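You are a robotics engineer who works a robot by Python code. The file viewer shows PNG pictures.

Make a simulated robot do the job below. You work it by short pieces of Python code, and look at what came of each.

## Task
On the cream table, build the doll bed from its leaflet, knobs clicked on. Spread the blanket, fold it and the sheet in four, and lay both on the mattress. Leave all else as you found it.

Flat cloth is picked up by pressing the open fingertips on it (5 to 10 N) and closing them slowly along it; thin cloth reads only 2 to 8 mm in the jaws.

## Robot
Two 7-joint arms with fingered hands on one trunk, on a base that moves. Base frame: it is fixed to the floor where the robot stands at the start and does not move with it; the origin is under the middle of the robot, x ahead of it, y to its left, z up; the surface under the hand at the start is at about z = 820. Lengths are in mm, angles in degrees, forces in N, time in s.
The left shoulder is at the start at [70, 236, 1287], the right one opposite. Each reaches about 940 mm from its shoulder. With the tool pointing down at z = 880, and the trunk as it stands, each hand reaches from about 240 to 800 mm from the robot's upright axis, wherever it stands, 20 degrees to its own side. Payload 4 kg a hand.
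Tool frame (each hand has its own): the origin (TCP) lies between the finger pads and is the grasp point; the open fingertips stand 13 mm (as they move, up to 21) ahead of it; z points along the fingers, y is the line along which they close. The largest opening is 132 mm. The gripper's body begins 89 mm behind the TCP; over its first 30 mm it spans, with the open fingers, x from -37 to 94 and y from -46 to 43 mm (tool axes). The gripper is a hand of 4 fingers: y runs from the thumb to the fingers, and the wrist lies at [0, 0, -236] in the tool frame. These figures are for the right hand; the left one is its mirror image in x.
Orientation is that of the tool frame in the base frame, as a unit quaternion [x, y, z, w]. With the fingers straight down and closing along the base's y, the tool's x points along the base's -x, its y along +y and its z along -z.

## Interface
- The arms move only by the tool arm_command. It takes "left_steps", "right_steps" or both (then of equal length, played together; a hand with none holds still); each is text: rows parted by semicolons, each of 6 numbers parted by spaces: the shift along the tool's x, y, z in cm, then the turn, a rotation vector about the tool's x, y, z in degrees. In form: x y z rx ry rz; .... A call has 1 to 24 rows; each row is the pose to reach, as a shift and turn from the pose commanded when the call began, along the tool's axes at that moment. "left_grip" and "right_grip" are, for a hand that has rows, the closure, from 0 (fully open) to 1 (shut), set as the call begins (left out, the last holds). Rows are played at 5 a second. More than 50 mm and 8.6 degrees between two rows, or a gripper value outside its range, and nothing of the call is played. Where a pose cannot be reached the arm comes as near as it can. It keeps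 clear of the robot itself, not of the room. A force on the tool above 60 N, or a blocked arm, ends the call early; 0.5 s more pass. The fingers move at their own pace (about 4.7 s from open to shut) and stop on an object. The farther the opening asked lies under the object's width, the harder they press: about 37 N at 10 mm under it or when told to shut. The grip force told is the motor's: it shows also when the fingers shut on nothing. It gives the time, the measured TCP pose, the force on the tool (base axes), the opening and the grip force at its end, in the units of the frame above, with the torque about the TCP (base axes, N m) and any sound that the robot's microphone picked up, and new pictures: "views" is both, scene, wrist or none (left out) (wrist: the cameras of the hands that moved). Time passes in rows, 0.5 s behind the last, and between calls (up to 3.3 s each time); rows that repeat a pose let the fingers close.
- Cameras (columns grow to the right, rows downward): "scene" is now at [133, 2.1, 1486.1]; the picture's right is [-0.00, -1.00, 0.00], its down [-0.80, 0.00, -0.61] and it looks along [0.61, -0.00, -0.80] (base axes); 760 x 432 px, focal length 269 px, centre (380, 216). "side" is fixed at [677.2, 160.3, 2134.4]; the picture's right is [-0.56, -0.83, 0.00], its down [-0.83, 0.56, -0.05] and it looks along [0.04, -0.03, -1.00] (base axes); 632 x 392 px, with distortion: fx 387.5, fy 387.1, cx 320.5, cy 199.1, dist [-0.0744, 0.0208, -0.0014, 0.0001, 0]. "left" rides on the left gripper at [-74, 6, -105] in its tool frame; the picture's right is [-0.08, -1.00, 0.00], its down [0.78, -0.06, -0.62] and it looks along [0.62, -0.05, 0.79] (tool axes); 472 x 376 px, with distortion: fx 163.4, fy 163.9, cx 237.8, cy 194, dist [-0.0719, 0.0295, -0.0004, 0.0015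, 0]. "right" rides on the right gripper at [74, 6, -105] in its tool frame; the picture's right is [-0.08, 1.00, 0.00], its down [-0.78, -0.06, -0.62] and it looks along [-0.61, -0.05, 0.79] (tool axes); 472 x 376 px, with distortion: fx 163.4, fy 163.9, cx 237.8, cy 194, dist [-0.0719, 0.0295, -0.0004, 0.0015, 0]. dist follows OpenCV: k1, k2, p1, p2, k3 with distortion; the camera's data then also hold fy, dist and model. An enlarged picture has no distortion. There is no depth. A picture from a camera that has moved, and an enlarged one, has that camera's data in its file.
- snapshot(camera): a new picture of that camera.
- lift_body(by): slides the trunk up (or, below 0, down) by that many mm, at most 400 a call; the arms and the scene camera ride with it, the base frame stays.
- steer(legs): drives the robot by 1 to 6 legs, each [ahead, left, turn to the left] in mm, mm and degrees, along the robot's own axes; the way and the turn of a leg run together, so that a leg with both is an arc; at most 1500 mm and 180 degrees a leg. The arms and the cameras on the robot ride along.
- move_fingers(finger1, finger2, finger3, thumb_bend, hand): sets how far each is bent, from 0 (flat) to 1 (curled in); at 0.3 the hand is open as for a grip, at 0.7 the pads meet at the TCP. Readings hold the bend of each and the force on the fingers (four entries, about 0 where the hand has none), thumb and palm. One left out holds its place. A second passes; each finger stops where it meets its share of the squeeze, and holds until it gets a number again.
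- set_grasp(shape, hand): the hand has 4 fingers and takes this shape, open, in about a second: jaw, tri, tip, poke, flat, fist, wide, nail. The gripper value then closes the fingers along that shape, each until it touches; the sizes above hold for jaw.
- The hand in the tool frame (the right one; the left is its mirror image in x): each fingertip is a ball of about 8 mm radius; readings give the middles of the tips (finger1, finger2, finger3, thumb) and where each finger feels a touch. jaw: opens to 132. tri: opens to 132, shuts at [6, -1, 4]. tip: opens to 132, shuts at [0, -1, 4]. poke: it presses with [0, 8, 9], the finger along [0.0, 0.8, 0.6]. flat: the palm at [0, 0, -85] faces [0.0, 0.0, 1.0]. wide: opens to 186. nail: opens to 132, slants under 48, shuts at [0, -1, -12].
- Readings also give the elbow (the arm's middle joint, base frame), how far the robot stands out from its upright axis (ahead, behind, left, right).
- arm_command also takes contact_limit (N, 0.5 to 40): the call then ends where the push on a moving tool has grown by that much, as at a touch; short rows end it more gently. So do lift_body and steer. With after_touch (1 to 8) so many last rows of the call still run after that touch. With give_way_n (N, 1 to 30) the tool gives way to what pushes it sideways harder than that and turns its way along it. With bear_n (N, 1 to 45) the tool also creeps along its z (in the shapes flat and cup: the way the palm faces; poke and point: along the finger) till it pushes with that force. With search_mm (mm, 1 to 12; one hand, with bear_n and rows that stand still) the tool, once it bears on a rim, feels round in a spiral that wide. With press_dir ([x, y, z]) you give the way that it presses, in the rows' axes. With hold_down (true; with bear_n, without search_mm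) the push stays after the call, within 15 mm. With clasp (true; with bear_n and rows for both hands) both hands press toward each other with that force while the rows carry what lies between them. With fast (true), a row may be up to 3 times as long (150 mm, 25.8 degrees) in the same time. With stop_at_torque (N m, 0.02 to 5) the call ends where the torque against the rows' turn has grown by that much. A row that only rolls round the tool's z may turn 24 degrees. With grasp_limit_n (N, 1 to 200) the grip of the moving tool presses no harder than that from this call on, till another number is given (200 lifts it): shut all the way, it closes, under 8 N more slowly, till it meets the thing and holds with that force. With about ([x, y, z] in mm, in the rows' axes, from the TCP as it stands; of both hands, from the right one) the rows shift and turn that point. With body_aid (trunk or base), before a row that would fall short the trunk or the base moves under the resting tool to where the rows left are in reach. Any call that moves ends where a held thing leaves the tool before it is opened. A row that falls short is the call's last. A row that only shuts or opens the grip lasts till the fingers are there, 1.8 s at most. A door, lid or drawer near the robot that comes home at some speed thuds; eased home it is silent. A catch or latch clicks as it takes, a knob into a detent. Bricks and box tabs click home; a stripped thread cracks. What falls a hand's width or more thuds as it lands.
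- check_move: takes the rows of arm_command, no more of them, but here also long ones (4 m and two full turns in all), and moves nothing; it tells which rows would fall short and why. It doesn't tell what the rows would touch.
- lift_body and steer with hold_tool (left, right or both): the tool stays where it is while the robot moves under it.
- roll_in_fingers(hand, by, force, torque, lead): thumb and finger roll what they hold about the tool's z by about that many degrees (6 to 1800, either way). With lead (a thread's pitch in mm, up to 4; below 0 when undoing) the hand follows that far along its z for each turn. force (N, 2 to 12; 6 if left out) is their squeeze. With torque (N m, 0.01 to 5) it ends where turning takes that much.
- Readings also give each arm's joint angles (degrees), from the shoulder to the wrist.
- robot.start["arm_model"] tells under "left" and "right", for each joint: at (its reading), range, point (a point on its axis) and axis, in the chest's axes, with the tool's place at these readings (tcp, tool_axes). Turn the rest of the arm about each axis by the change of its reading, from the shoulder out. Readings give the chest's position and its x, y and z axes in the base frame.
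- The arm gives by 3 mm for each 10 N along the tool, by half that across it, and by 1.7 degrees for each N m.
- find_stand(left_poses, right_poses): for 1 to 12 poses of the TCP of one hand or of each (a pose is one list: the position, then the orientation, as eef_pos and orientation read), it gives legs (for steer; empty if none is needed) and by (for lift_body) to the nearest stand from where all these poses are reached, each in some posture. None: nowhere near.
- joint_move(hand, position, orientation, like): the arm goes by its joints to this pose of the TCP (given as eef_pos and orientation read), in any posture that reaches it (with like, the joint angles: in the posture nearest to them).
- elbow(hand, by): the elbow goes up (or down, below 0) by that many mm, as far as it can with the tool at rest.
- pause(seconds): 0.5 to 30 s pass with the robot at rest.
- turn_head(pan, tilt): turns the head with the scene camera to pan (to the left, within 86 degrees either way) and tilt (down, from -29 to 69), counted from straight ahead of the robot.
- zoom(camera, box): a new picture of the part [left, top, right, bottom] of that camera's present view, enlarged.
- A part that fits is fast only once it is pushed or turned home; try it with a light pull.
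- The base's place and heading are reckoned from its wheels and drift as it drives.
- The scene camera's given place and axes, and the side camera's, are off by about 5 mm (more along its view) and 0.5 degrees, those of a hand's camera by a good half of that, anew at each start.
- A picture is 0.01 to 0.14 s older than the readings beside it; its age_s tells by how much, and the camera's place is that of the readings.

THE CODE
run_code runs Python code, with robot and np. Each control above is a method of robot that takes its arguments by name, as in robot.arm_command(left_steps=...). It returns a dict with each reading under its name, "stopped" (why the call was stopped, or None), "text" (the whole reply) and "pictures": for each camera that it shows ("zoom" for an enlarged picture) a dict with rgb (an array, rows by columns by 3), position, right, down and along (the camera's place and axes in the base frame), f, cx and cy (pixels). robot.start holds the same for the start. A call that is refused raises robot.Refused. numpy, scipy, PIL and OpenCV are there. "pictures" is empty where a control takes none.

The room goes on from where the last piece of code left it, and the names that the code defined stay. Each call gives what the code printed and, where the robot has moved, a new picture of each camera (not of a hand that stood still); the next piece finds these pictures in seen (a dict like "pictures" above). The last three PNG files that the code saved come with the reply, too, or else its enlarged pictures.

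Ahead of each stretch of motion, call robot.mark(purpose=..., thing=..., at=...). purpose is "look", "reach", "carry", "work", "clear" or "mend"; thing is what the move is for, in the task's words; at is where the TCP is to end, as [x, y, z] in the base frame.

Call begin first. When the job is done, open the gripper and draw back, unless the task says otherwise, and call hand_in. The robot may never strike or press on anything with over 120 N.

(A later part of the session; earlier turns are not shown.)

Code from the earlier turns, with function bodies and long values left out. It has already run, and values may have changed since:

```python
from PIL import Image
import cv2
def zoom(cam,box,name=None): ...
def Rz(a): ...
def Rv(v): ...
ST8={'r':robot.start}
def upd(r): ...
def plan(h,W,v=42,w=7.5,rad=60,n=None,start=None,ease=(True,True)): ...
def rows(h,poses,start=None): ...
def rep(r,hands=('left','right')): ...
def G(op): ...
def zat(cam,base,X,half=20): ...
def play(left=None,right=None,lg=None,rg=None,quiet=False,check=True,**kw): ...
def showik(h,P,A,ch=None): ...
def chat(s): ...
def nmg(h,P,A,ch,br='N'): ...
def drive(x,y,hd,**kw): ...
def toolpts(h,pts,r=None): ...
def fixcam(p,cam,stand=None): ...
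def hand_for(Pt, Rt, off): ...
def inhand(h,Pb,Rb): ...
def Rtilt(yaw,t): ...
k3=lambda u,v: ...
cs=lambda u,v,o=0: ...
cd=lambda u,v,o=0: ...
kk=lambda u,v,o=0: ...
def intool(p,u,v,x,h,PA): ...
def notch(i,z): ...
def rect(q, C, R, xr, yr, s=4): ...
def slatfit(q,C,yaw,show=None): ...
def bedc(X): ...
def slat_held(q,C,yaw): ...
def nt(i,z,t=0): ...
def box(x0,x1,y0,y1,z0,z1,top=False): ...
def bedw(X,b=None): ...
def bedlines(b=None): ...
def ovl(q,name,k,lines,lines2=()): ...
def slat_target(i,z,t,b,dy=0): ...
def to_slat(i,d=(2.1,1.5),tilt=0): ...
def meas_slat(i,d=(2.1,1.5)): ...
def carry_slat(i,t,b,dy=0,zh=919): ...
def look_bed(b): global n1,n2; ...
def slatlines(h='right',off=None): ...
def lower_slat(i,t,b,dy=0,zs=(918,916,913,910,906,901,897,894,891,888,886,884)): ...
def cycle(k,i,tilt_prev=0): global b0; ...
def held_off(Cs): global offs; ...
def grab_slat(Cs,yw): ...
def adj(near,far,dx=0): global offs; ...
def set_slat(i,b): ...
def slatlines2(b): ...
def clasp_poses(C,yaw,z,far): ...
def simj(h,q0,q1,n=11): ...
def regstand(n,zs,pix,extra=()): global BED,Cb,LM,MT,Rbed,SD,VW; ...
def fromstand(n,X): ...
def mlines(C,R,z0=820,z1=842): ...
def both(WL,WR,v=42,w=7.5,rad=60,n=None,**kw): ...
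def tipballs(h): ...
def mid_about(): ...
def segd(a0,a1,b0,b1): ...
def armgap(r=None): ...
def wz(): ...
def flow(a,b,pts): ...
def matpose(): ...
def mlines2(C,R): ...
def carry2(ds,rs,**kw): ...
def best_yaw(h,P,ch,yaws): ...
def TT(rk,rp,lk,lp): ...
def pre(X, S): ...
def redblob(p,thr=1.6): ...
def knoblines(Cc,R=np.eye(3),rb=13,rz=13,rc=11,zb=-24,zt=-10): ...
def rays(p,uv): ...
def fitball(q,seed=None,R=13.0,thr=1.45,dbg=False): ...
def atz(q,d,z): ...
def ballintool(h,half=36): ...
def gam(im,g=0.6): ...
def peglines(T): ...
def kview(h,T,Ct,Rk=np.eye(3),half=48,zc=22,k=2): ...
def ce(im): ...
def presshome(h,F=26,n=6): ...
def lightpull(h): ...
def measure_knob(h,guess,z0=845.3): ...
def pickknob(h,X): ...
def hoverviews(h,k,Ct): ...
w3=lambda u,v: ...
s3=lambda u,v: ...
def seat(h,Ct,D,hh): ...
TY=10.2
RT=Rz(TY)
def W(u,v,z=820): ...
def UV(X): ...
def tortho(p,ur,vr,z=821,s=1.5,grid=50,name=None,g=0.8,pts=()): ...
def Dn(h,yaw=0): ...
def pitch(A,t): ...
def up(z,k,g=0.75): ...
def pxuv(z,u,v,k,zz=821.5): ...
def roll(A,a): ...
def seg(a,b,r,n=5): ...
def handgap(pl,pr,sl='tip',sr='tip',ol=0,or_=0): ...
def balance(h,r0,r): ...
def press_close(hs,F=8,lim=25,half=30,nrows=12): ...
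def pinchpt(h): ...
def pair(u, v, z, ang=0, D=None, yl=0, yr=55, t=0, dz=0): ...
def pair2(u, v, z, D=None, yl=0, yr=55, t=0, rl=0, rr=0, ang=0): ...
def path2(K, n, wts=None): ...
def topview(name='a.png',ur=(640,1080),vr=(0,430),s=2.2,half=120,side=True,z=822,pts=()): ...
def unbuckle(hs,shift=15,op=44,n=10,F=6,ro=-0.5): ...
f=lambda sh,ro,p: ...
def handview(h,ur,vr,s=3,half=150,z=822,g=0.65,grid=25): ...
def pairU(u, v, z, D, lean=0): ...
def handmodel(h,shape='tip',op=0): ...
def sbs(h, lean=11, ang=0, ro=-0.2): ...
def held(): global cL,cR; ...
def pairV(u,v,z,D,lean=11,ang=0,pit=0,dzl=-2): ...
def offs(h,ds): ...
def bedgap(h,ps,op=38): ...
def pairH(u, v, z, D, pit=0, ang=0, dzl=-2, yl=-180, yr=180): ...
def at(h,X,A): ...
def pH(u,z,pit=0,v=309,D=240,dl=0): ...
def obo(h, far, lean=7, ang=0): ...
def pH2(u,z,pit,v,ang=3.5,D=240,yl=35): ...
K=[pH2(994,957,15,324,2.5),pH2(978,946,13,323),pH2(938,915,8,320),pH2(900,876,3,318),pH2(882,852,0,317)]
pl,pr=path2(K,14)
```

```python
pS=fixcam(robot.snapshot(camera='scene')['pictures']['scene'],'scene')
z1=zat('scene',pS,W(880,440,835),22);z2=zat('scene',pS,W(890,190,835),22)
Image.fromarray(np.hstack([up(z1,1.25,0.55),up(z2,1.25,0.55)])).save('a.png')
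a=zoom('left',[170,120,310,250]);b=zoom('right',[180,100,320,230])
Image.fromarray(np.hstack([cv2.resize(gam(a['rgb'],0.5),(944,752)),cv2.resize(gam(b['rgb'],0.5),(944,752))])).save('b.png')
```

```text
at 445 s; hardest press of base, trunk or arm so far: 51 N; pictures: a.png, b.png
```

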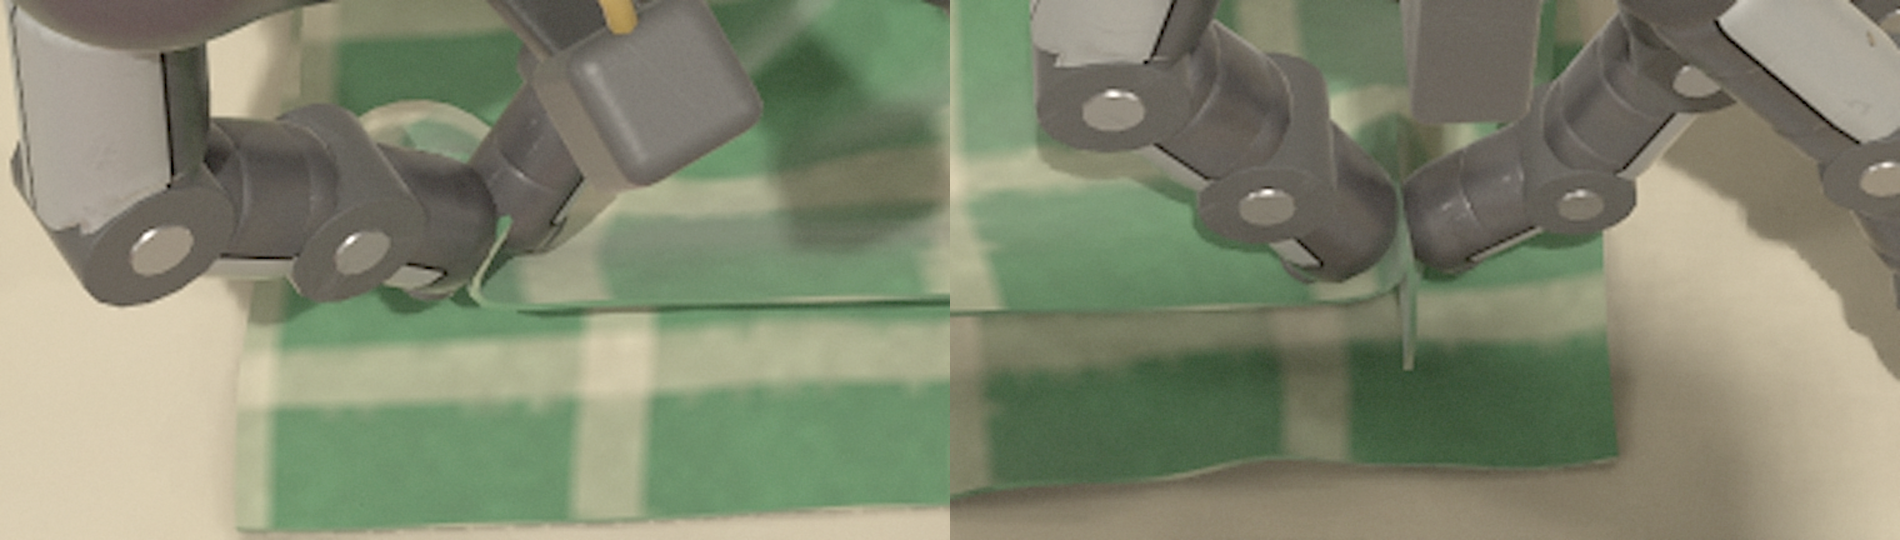

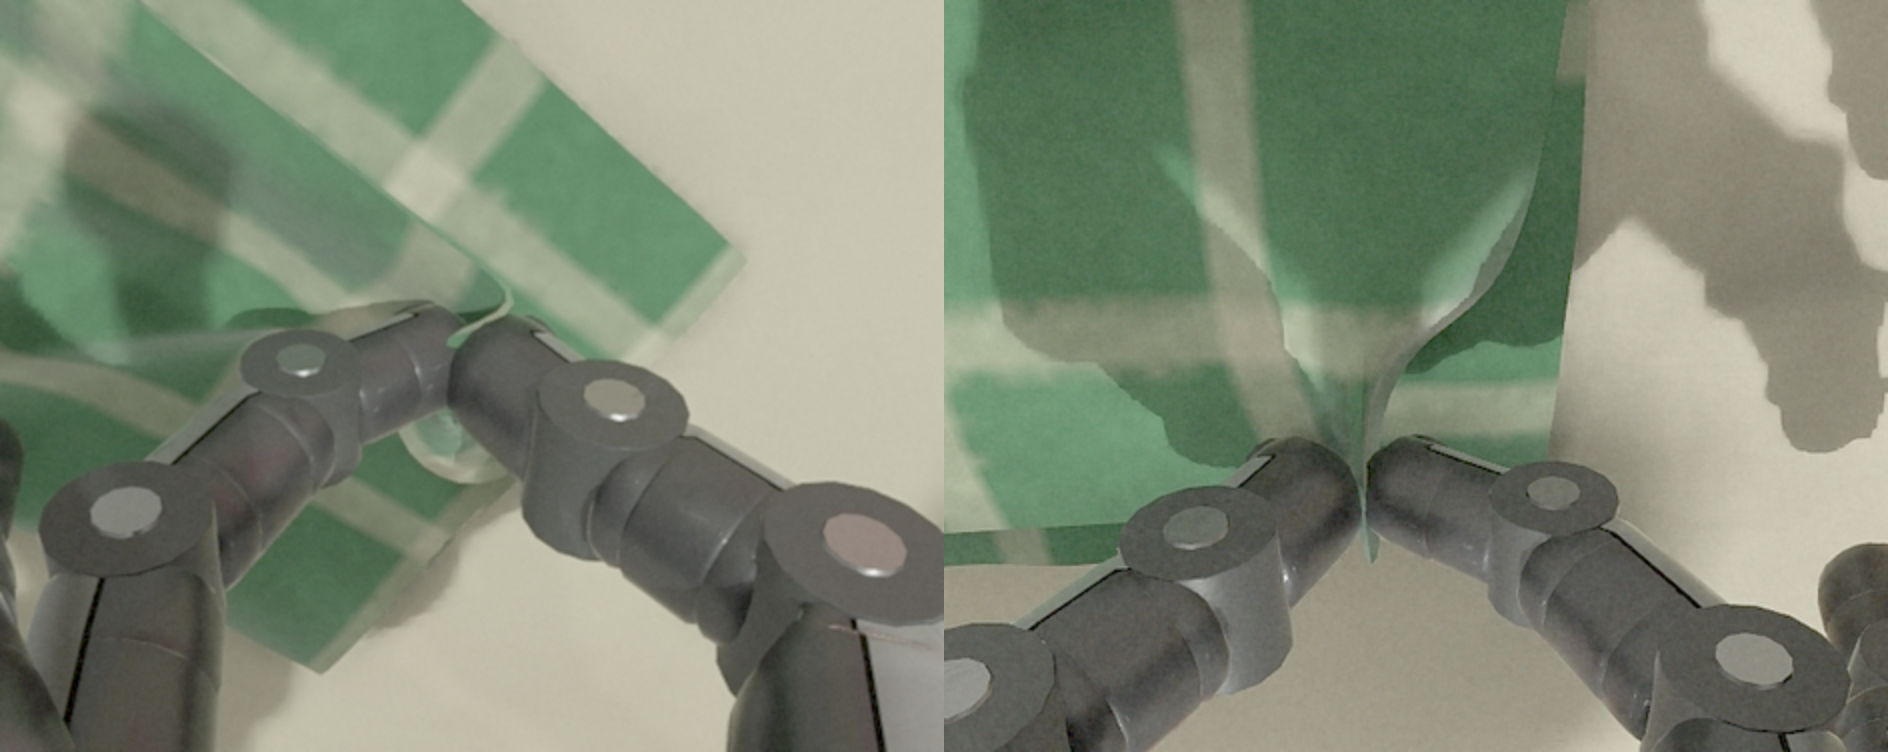

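```python
ds=[(-2,0,-1),(-4,0,-2),(-4.5,0,-2.5),(-4.5,0,-1.5),(-4.5,0,2),(-4,0,12),(-2,0,30),(0,0,48),(0,0,56)]
robot.mark(purpose='clear',thing='blanket',at=np.round(offs('right',ds)[-1][0]).tolist())
play(offs('left',ds[:2]),offs('right',ds[:2]),quiet=True)
ds=[(0,0,0),(0,0,.5),(0,0,2),(0,0,6),(0,0,16),(1,0,34),(2,0,50),(2,0,57)]
play(offs('left',ds),offs('right',ds),lg=G(44),rg=G(44),views='wrist')
topview('a.png',(780,1040),(110,510),s=2.3)
a=zoom('left',[120,80,340,260]);b=zoom('right',[130,60,350,240])
Image.fromarray(np.hstack([cv2.resize(gam(a['rgb'],0.55),(944,752)),cv2.resize(gam(b['rgb'],0.55),(944,752))])).save('b.png')
```

```text
left P [780.9 585.1 909.4] yaw -131.3 z-axis [-0.001, 0.002, -1.0] F [-0.2, 0.2, 0.4] T [-0.06, -0.02, 0.0] gap 44.6 grip 0.1 q [105, 35, -124, 102, -63, 6, 104] elb [588.9, 756.0, 1348.8]
right P [840.1 349.7 910.5] yaw -166.4 z-axis [0.008, 0.003, -1.0] F [0.5, -0.5, -0.5] T [0.1, 0.1, 0.0] gap 45.1 grip 0.0 q [104, 8, -123, 90, -58, 14, -102] elb [754.0, 104.9, 1358.0]
t 448.2 stopped: None | left joints allow a turn about the tool's z of: [280.0, -70.0] | right joints allow a turn about the tool's z of: [280.0, -80.0] | hardest press of base, trunk or arm so far: 51 N
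at 448 s; hardest press of base, trunk or arm so far: 51 N; pictures: scene, right, left, side, a.png, b.png
```

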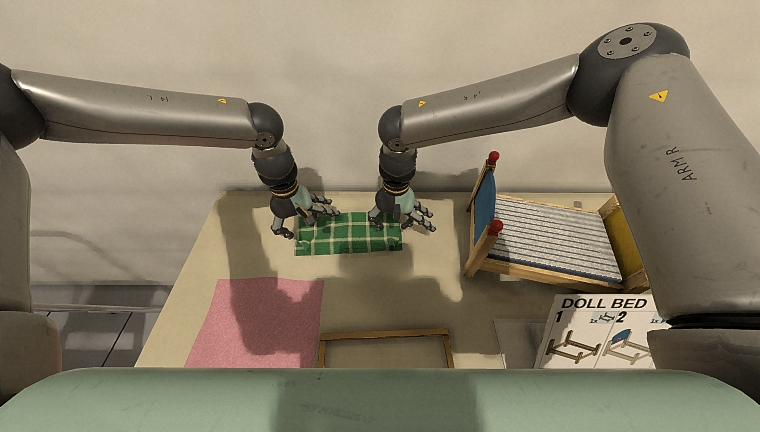

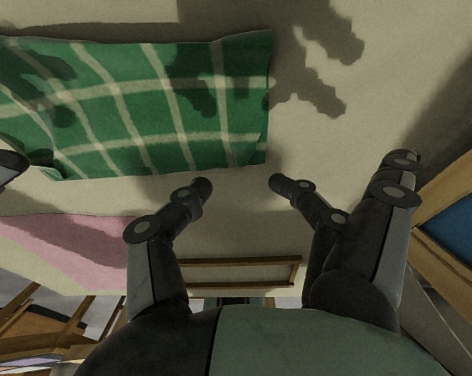

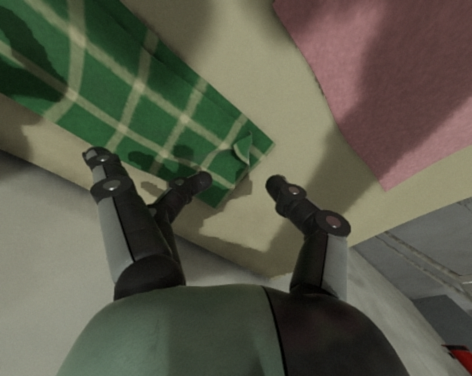

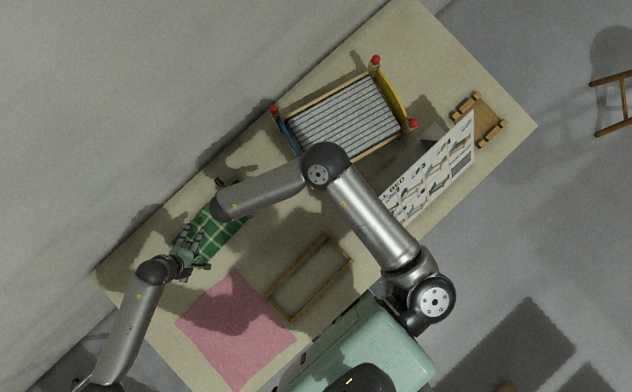

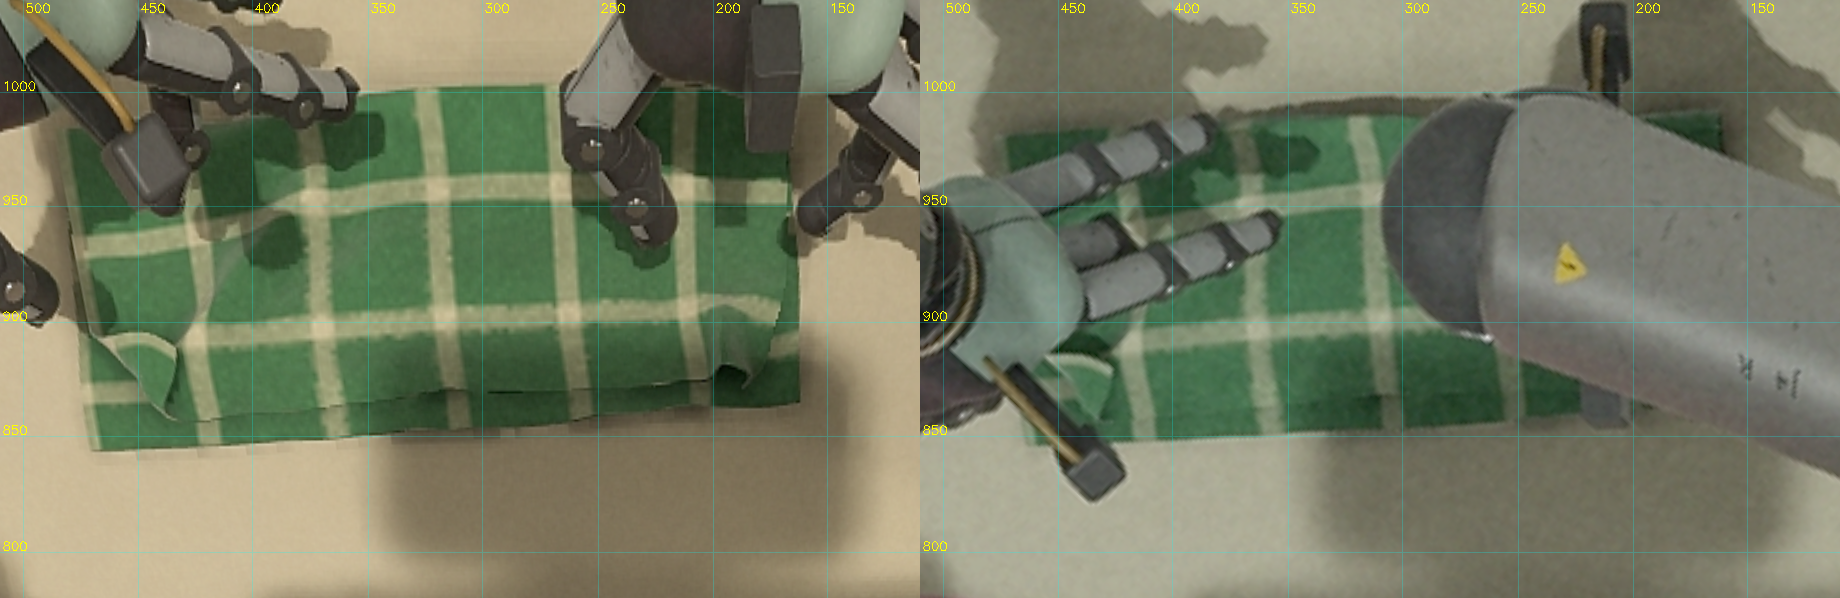

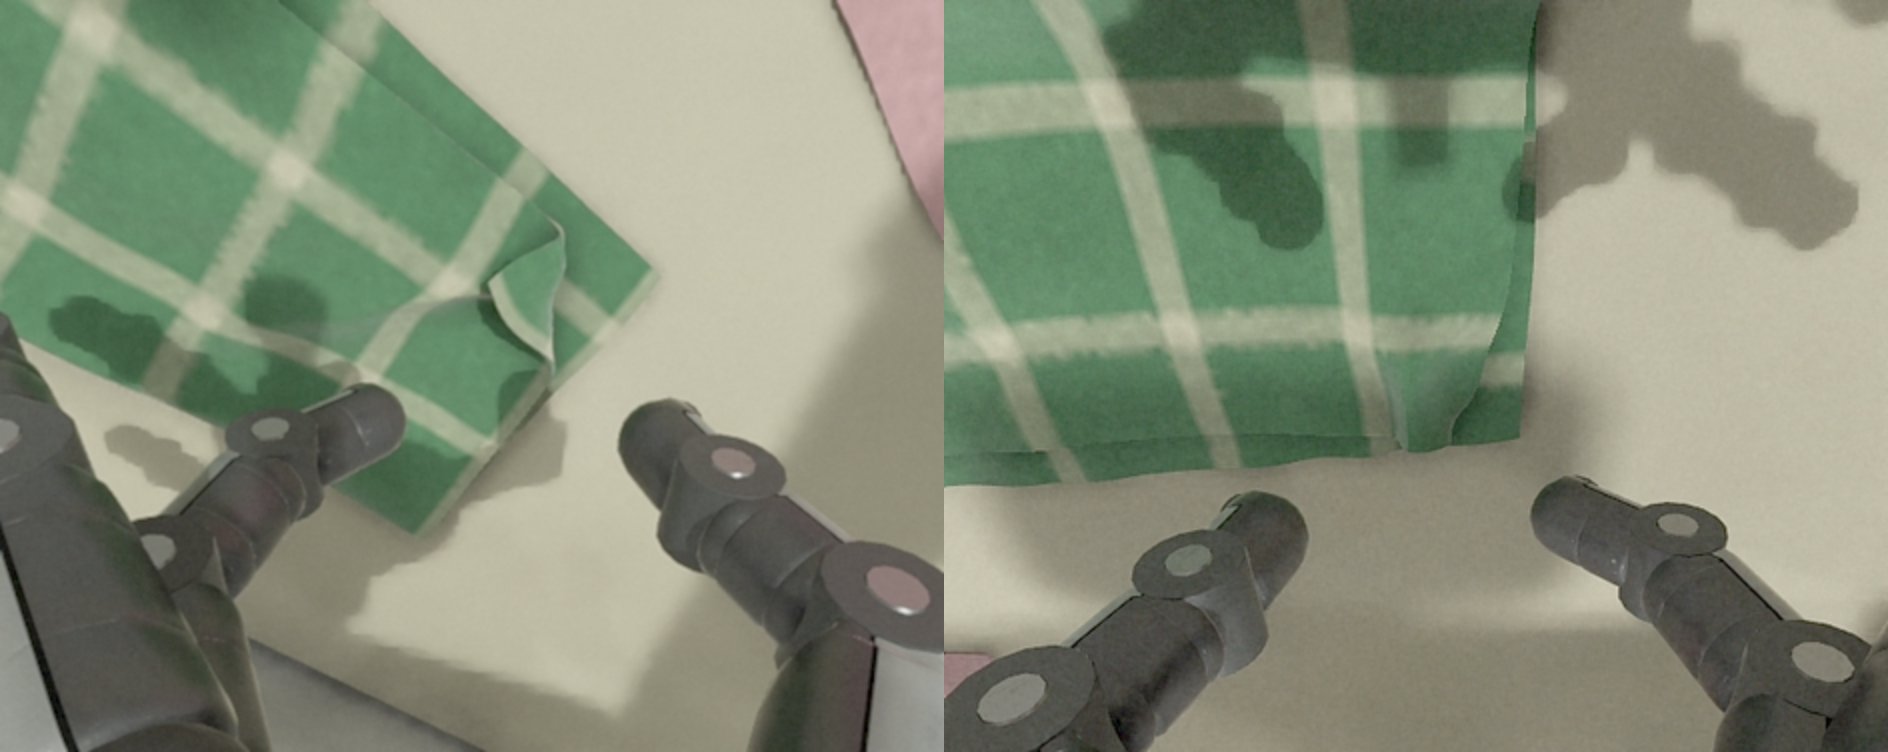

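```python
def stand(u,v,hd=TY): p=W(u,v,0);return (p[0],p[1],hd)
for v0 in (230,290,330):
    ch=chat((*stand(360,v0),1290))
    print(v0,'R far',[round(nmg('right',W(*X),obo('right',1,7),ch)) for X in ((976,324,836),(950,324,1000),(950,175,840))],
      'L near',[round(nmg('left',W(*X),obo('left',0,7),ch)) for X in ((865,316,836),(839,316,1000),(839,170,840))],
      '| L far',[round(nmg('left',W(*X),obo('left',1,7),ch)) for X in ((976,324,836),(950,324,1000),(950,175,840))],
      'R near',[round(nmg('right',W(*X),obo('right',0,7),ch)) for X in ((865,316,836),(839,316,1000),(839,170,840))])
```

```text
230 R far [-1, 3, 20] L near [25, 24, 21] | L far [20, 19, 10] R near [16, 17, 24]
290 R far [-1, 13, 21] L near [25, 25, 14] | L far [18, 19, -1] R near [22, 23, 25]
330 R far [9, 17, 20] L near [24, 26, 10] | L far [12, 18, -1] R near [26, 25, 25]
at 448 s; hardest press of base, trunk or arm so far: 51 N; pictures: none, as the robot has not moved
```

```python
for (u0,v0,hd,cz) in ((365,340,TY,1290),(365,370,TY,1290),(375,350,TY,1290),(365,350,TY+5,1290),(365,350,TY+8,1290),(365,350,TY,1260)):
    ch=chat((*stand(u0,v0,hd),cz))
    print(u0,v0,hd,cz,'R far',[round(nmg('right',W(*X),obo('right',1,6),ch)) for X in ((976,324,836),(950,324,1000),(950,175,840))],
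      'L near',[round(nmg('left',W(*X),obo('left',0,7),ch)) for X in ((865,316,836),(839,316,1000),(839,170,840))])
pS=fixcam(robot.snapshot(camera='scene')['pictures']['scene'],'scene')
z1=zat('scene',pS,W(920,316,826),40);Image.fromarray(tortho(z1,(830,1020),(230,400),z=822,s=5,grid=25)).save('a.png')
```

```text
365 340 10.2 1290 R far [14, 19, 21] L near [24, 26, 9]
365 370 10.2 1290 R far [18, 19, 21] L near [21, 22, 5]
375 350 10.2 1290 R far [17, 19, 22] L near [24, 25, 8]
365 350 15.2 1290 R far [20, 19, 21] L near [19, 21, 3]
365 350 18.2 1290 R far [22, 19, 22] L near [17, 18, 0]
365 350 10.2 1260 R far [16, 19, 21] L near [23, 25, 8]
at 448 s; hardest press of base, trunk or arm so far: 51 N; pictures: a.png
```

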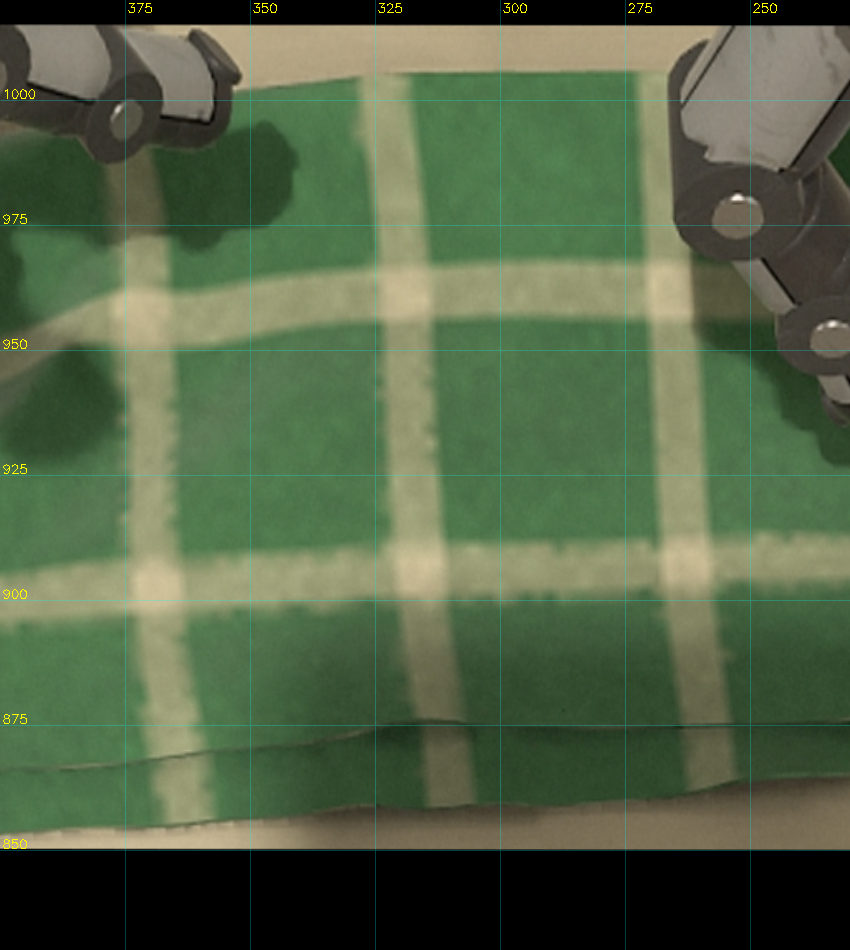

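```python
robot.mark(purpose='reach',thing='blanket',at=np.round(W(865,316,838)).tolist())
drive(*stand(367,340))
WL=[(W(865,400,900),obo('left',0,5,12)),(W(864,316,872),obo('left',0,7,3.5))]
WR=[(W(955,318,900),obo('right',1,4,3.5)),(W(978,323,878),obo('right',1,7,3.5))]
n=len(plan('left',WL));a=plan('left',WL,n=n);b=plan('right',WR,n=n-2);b=b+[b[-1]]*2
print(n,[handgap(x,y,ol=44,or_=44) for x,y in zip(a,b)])
hm,rr=handmodel('right','tip',44);X=np.array([UV(p) for p in hm@b[-1][1].T+b[-1][0]]);print((X[:,0]+rr).max())
print(robot.check_move(left_steps=rows('left',a),right_steps=rows('right',b))['text'][:200])
```

```text
left P [779.5 698.  909.1] yaw -131.3 z-axis [0.002, 0.001, -1.0] F [-0.7, 0.2, 0.3] T [-0.04, -0.1, 0.01] gap 44.6 grip 0.0 q [105, 35, -124, 102, -63, 6, 104] elb [587.2, 867.9, 1349.0]
right P [837.8 462.1 910.4] yaw -166.3 z-axis [0.006, 0.001, -1.0] F [0.5, -0.5, -0.5] T [0.09, 0.1, 0.0] gap 45.1 grip 0.0 q [104, 8, -123, 90, -59, 14, -102] elb [753.0, 216.9, 1358.1]
t 450.0 stopped: None | hardest press of base, trunk or arm so far: 51 N
[306.3, 395.5, 10.4] [307.1, 400.4, 1288.6]
8 [54, 22, -3, 27, 36, 21, 6, 6]
1090.3942928905597
every row is in reach
left fingertips at the last pose, as now bent (base frame): [[795.0, 362.0, 878.0], [802.0, 435.0, 867.0], [840.0, 369.0, 886.0], [787.0, 495.0, 868.0]]
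right fingertips at the l
at 450 s; hardest press of base, trunk or arm so far: 51 N; pictures: scene, right, left, side
```

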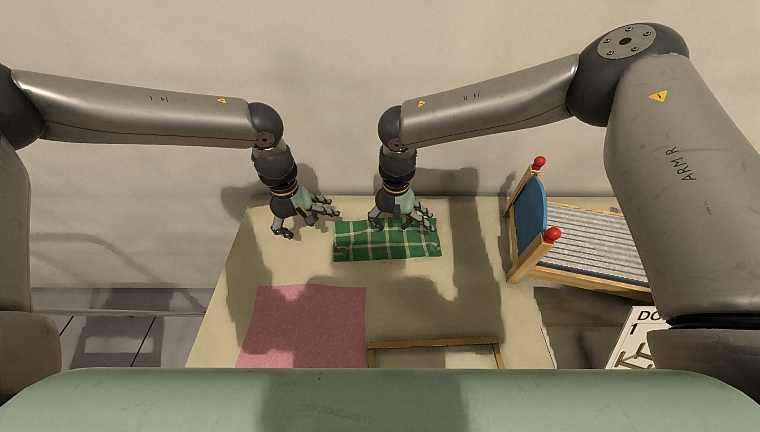

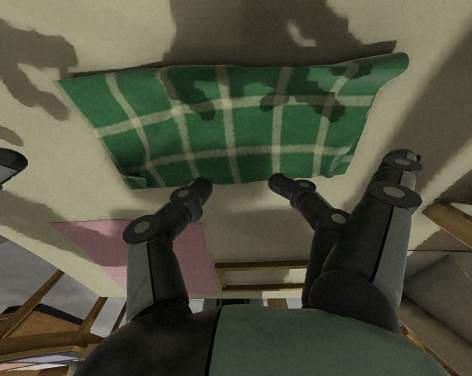

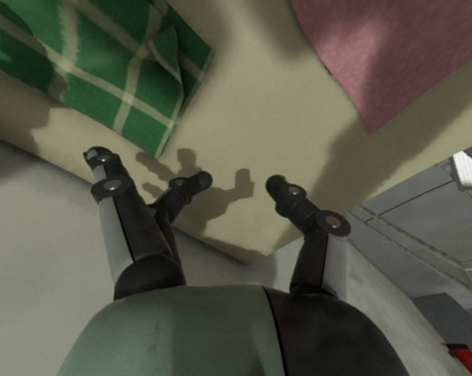

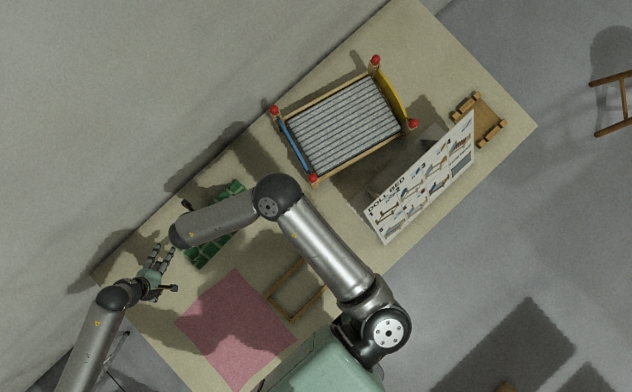

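```python
WL=[(W(850,440,905),obo('left',0,8,8)),(W(863,316,872),obo('left',0,10,3.5))]
WR=[(W(955,316,903),obo('right',1,3,3.5)),(W(977,323,880),obo('right',1,4,3.5))]
n=10;a=plan('left',WL,n=n);b=plan('right',WR,n=6);b=b+[b[-1]]*4
g=[handgap(x,y,ol=44,or_=44) for x,y in zip(a,b)];print(n,g)
hm,rr=handmodel('right','tip',44);X=np.array([UV(p) for p in hm@b[-1][1].T+b[-1][0]]);print((X[:,0]+rr).max())
if min(g)>=4:
    play(a,b,views='wrist',contact_limit=None) if False else play(a,b,views='wrist')
    print(armgap())
    Image.fromarray(np.hstack([handview('left',(830,930),(255,380),s=7),handview('right',(920,1020),(260,385),s=7)])).save('a.png')
    pD=fixcam(robot.snapshot(camera='side')['pictures']['side'],'side',0)
    z2=zat('side',pD,W(930,320,980),55);Image.fromarray(up(z2,2,0.6)).save('c.png')
```

```text
10 [61, 38, 25, 29, 52, 53, 47, 22, 8, 6]
1084.3333308199458
left P [794.  463.9 872.2] yaw -166.1 z-axis [0.167, 0.043, -0.985] F [-0.6, 0.9, 0.6] T [-0.17, -0.07, -0.03] gap 44.6 grip 0.1 q [99, 1, -120, 97, -61, -4, 98] elb [672.2, 685.7, 1324.1]
right P [904.  490.8 879.9] yaw -166.4 z-axis [-0.066, -0.018, -0.998] F [0.5, -0.1, -0.2] T [0.04, 0.1, 0.0] gap 45.1 grip 0.2 q [96, -4, -128, 58, -62, 28, -117] elb [744.2, 287.9, 1305.9]
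t 453.1 stopped: None | left joints allow a turn about the tool's z of: [280.0, -30.0] | right joints allow a turn about the tool's z of: [310.0, -60.0] | hardest press of base, trunk or arm so far: 51 N
105
at 453 s; hardest press of base, trunk or arm so far: 51 N; pictures: scene, right, left, side, a.png, c.png
```

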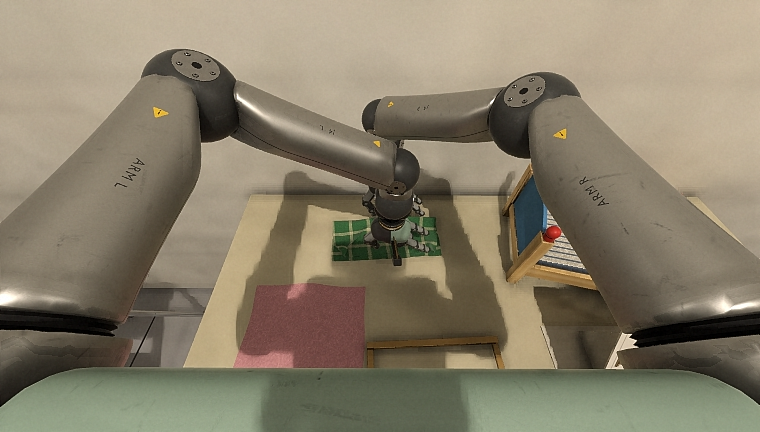

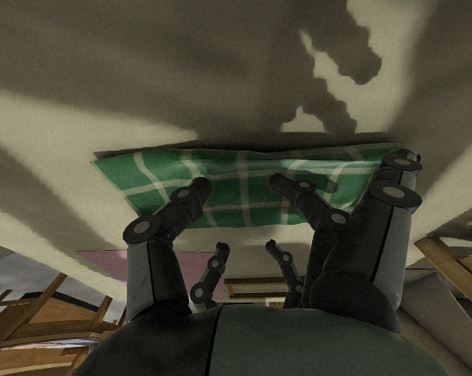

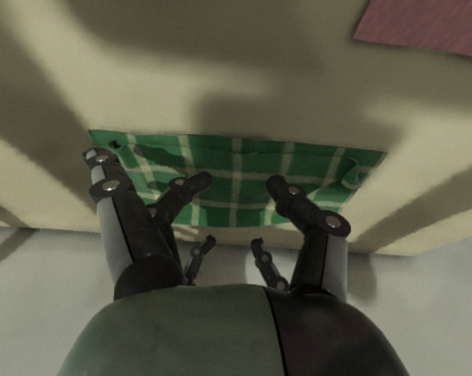

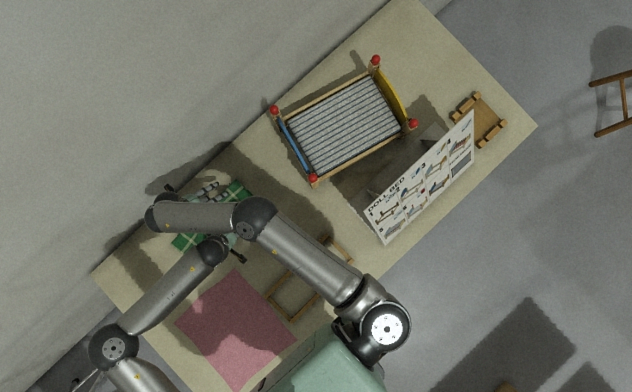

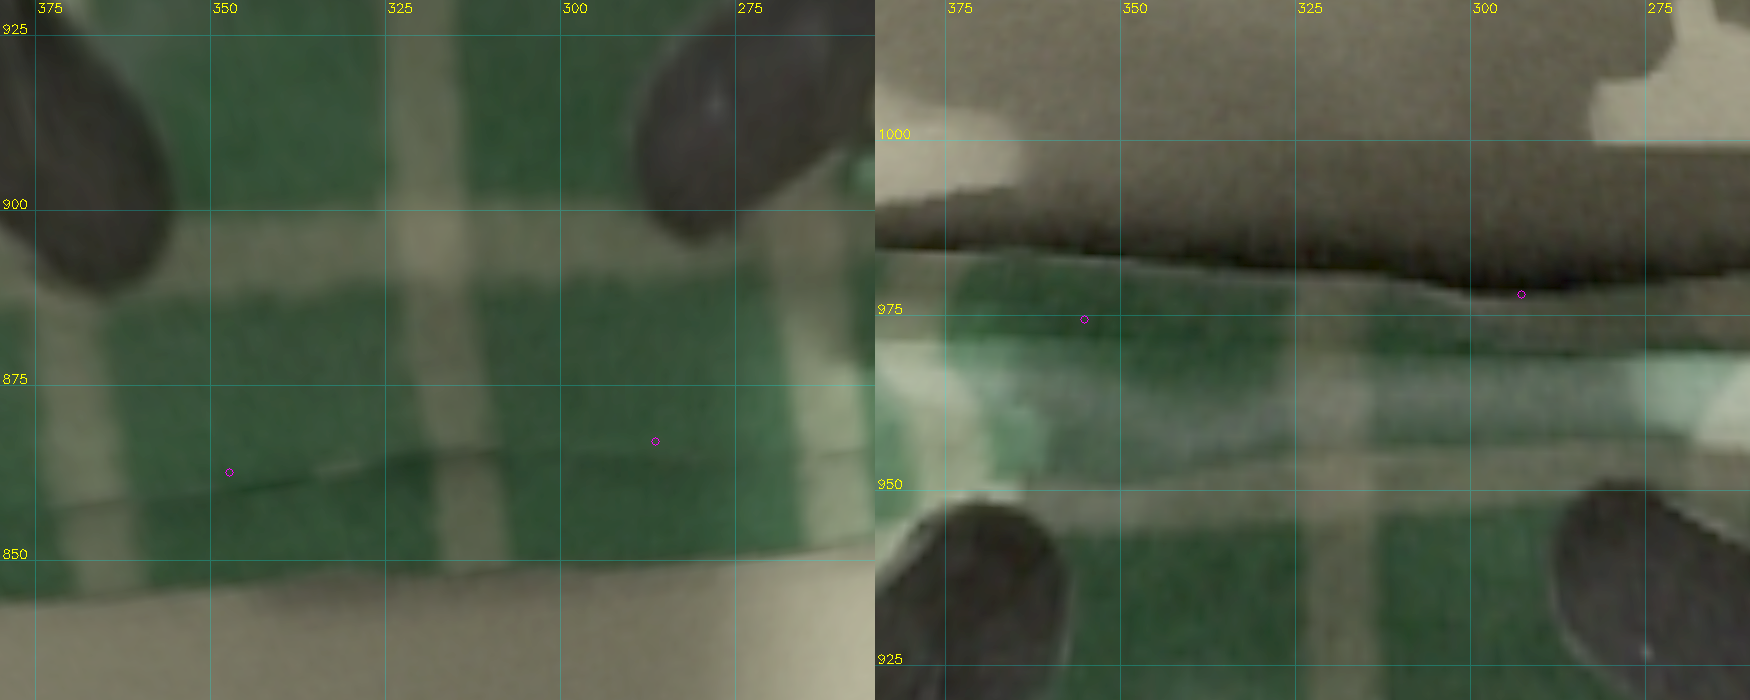

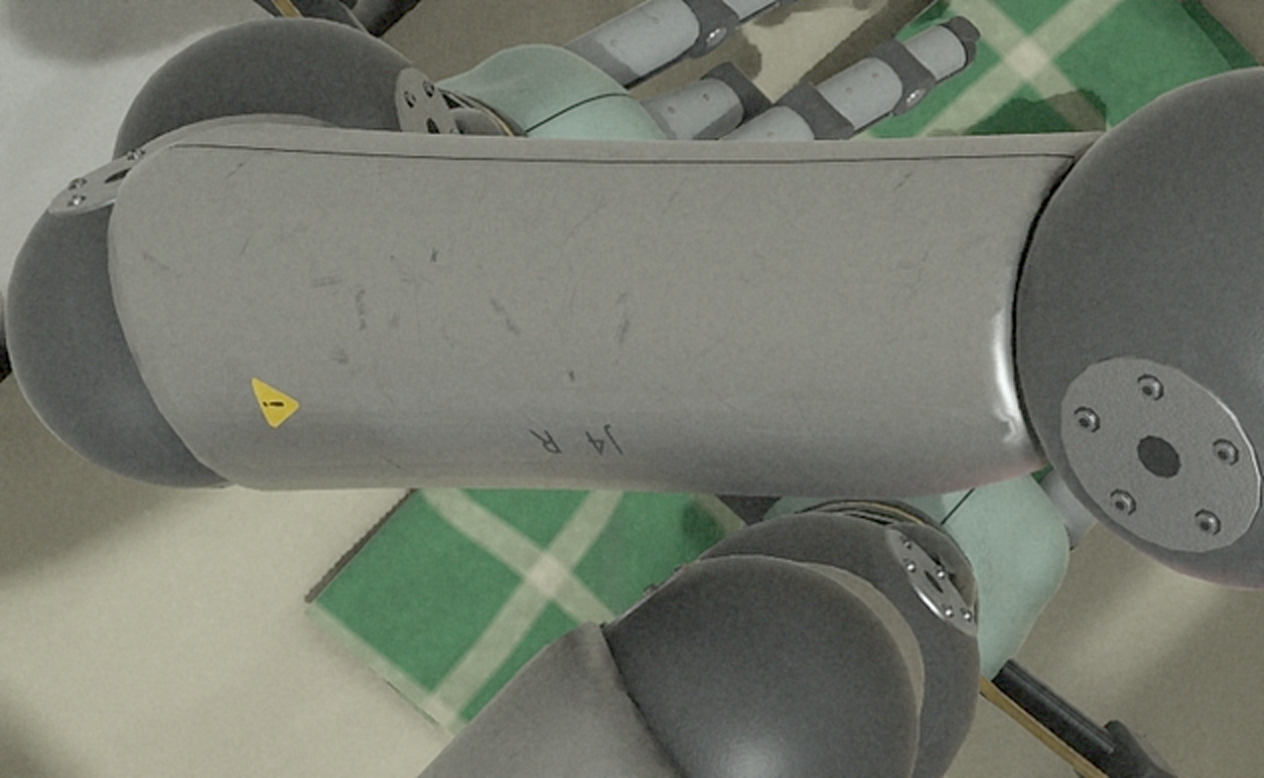

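```python
def tipmid(h):
    return np.mean([UV(t) for t in toolpts(h,ST8['r'][h+'_fingertips'])[[1,3]]],axis=0)
def tipat(h,X,A):
    t=np.array(ST8['r'][h+'_fingertips']);c=(t[1]+t[3])/2
    return (W(*X)-A@c,A)
print(tipmid('left'),tipmid('right'))
tl=tipat('left',(860.3,318.5,827.5),obo('left',0,13,3.5));tr=tipat('right',(972.5,325.3,831),obo('right',1,4,3.5))
print(tl[0],tr[0],handgap(tl,tr,ol=44,or_=44))
robot.mark(purpose='reach',thing='blanket',at=np.round(tl[0]).tolist())
both([tl],[tr],n=5);print(armgap())
```

```text
[864.7 316.8 867.6] [976.2 323.9 875.6]
[789.2 464.8 832.1] [900.1 491.5 835.3] 13
left P [789.4 464.4 834.7] yaw -166.5 z-axis [0.218, 0.052, -0.975] F [-0.2, 1.2, 7.5] T [-0.03, -0.08, -0.05] gap 44.9 grip 0.1 q [94, 0, -123, 96, -58, -12, 98] elb [675.1, 677.9, 1298.1]
right P [900.7 491.8 837.9] yaw -166.4 z-axis [-0.065, -0.016, -0.998] F [0.5, 0.0, 6.7] T [-0.05, 0.08, 0.02] gap 44.6 grip 0.2 q [90, -5, -126, 52, -62, 24, -121] elb [741.0, 296.0, 1268.9]
t 454.6 stopped: None | left joints allow a turn about the tool's z of: [280.0, -80.0] | right joints allow a turn about the tool's z of: [310.0, -70.0] | hardest press of base, trunk or arm so far: 51 N
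112
at 455 s; hardest press of base, trunk or arm so far: 51 N; pictures: scene, right, left, side
```

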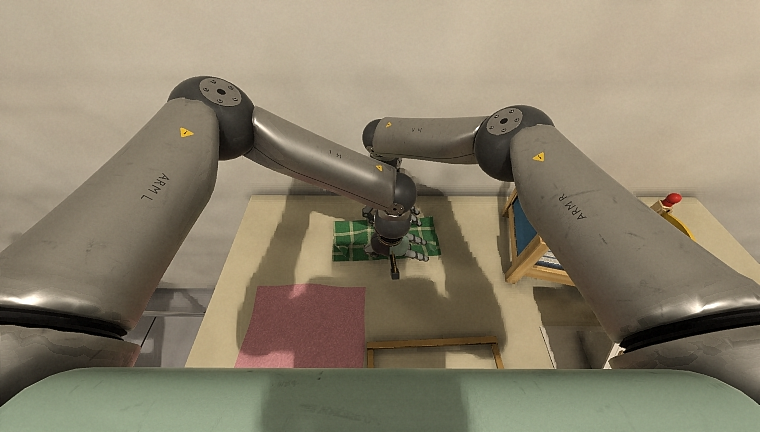

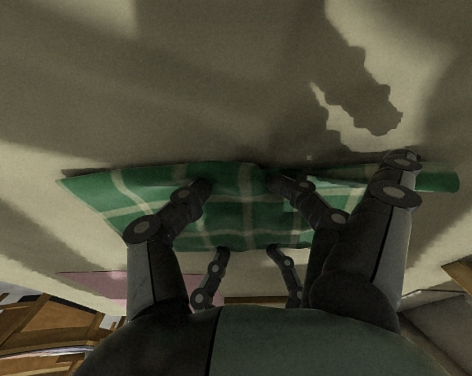

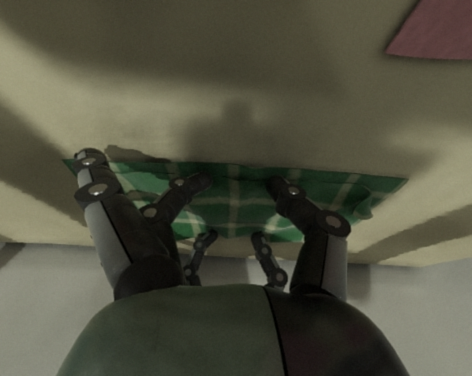

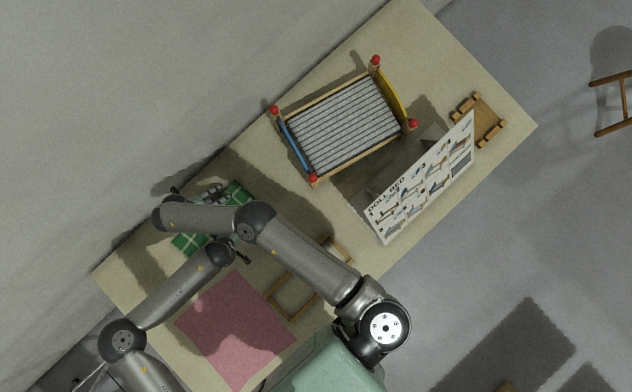

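```python
rfree={'left_contact_force':[-0.6,0.9,0.6],'left_ft_torque':[-0.19,-0.06,-0.03],'right_contact_force':[0.5,-0.1,-0.2],'right_ft_torque':[0.04,0.1,0.0]}
for h in('left','right'): print(h,balance(h,rfree,ST8['r']))
a=zoom('left',[165,130,325,250]);b=zoom('right',[160,130,320,250])
Image.fromarray(np.hstack([cv2.resize(gam(a['rgb'],0.5),(944,752)),cv2.resize(gam(b['rgb'],0.5),(944,752))])).save('b.png')
```

```text
left (np.float64(4.368919301477994), np.float64(-21.119166123669164), np.float64(6.9))
right (np.float64(0.644995191595232), np.float64(13.744803215149977), np.float64(6.9))
at 455 s; hardest press of base, trunk or arm so far: 51 N; pictures: b.png
```

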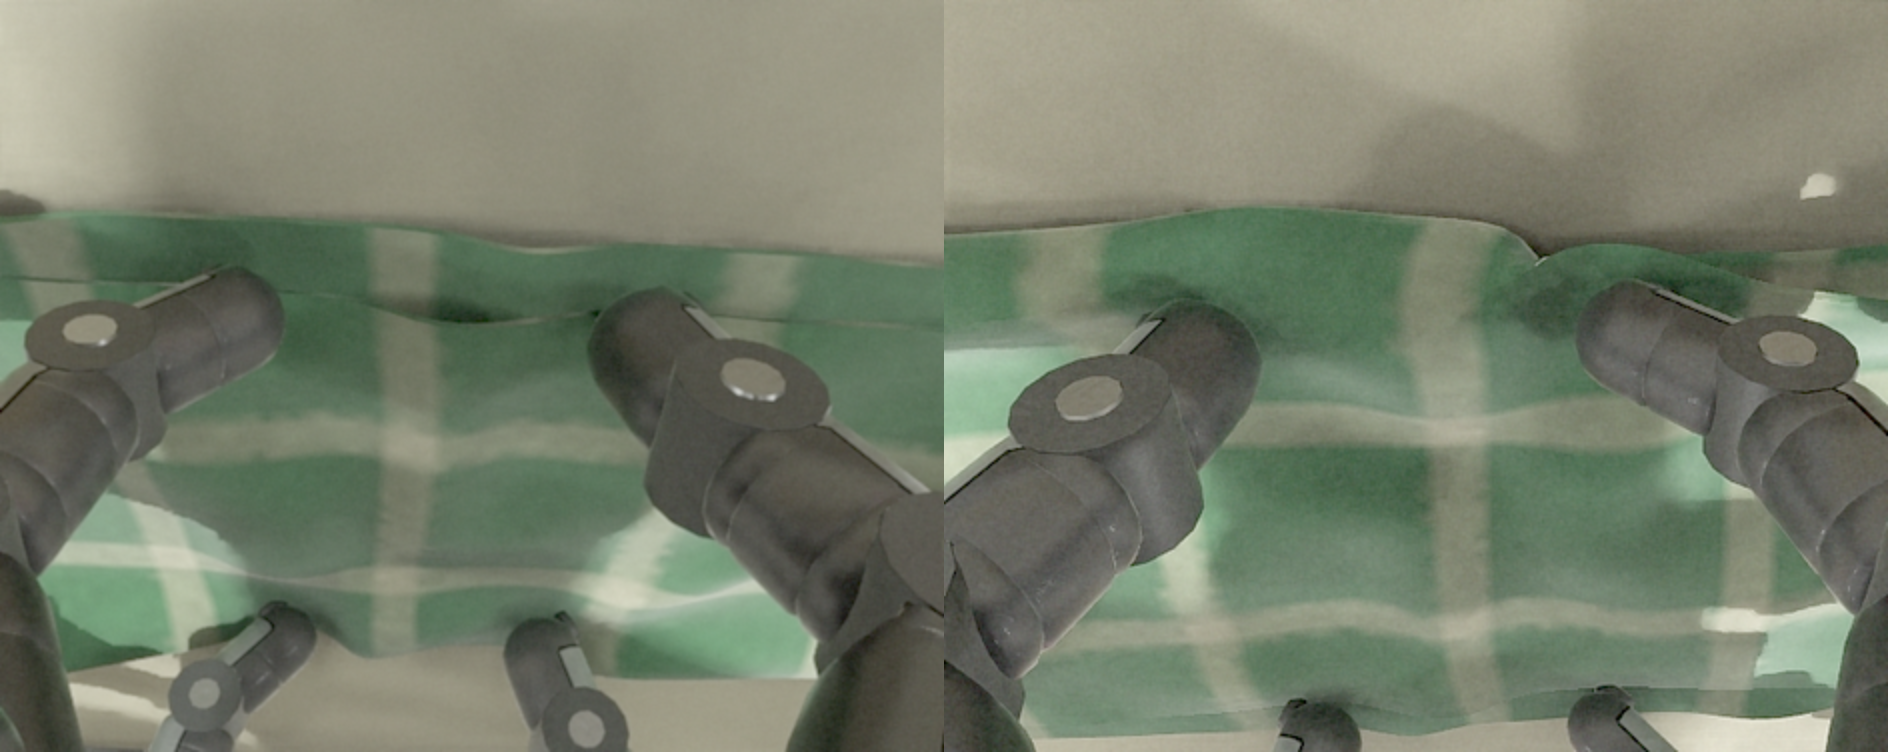

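```python
def close_now(cs,F=8,lim=25,nrows=12):
    a={}
    for h,c in cs.items():
        a[h+'_steps']='; '.join(['0 0 0 %.2f 0 0'%c]*nrows);a[h+'_grip']=1.0
    r=upd(robot.arm_command(**a,grasp_limit_n=lim,bear_n=F,views='wrist'));rep(r,list(cs))
    for h in cs: print(r[h+'_finger forces'],r[h+'_fingertips'])
    return r
def wz(name='b.png',bl=(165,130,325,250),br=(160,130,320,250),g=0.5):
    a=zoom('left',bl);b=zoom('right',br)
    Image.fromarray(np.hstack([cv2.resize(gam(a['rgb'],g),(944,752)),cv2.resize(gam(b['rgb'],g),(944,752))])).save(name)
close_now({'left':0.6,'right':-0.4},F=8,nrows=12)
wz()
```

```text
left P [789.6 464.9 834.8] yaw -166.5 z-axis [0.219, 0.064, -0.974] F [-0.6, 1.6, 7.4] T [-0.08, -0.11, -0.03] gap 0.5 grip 25.5 q [94, -1, -123, 95, -59, -12, 98] elb [676.0, 674.0, 1298.1]
right P [900.8 492.9 838.6] yaw -166.4 z-axis [-0.065, -0.014, -0.998] F [-0.3, 1.4, 7.9] T [0.13, 0.1, 0.0] gap 0.0 grip 24.7 q [90, -5, -126, 52, -62, 24, -121] elb [741.0, 296.0, 1268.9]
t 457.5 stopped: None | left_mean force: [-0.69, 1.67, 8.31] | right_mean force: [0.03, 0.17, 8.15] | left joints allow a turn about the tool's z of: [280.0, -80.0] | right joints allow a turn about the tool's z of: [310.0, -70.0] | hardest press of base, trunk or arm so far: 51 N
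[0.0, 0.0, 0.0, 0.0, 0.0, 0.0] [[-22.9, 98.6, -8.0], [0.0, 9.7, 4.8], [23.6, 98.9, -8.5], [0.3, -9.0, 3.1]]
[0.0, 0.0, 0.0, 0.0, 0.1, 0.0] [[23.7, 99.7, -10.6], [0.3, 9.9, 5.2], [-23.7, 99.6, -10.2], [0.7, -7.6, 3.8]]
at 458 s; hardest press of base, trunk or arm so far: 51 N; pictures: scene, right, left, side, b.png
```

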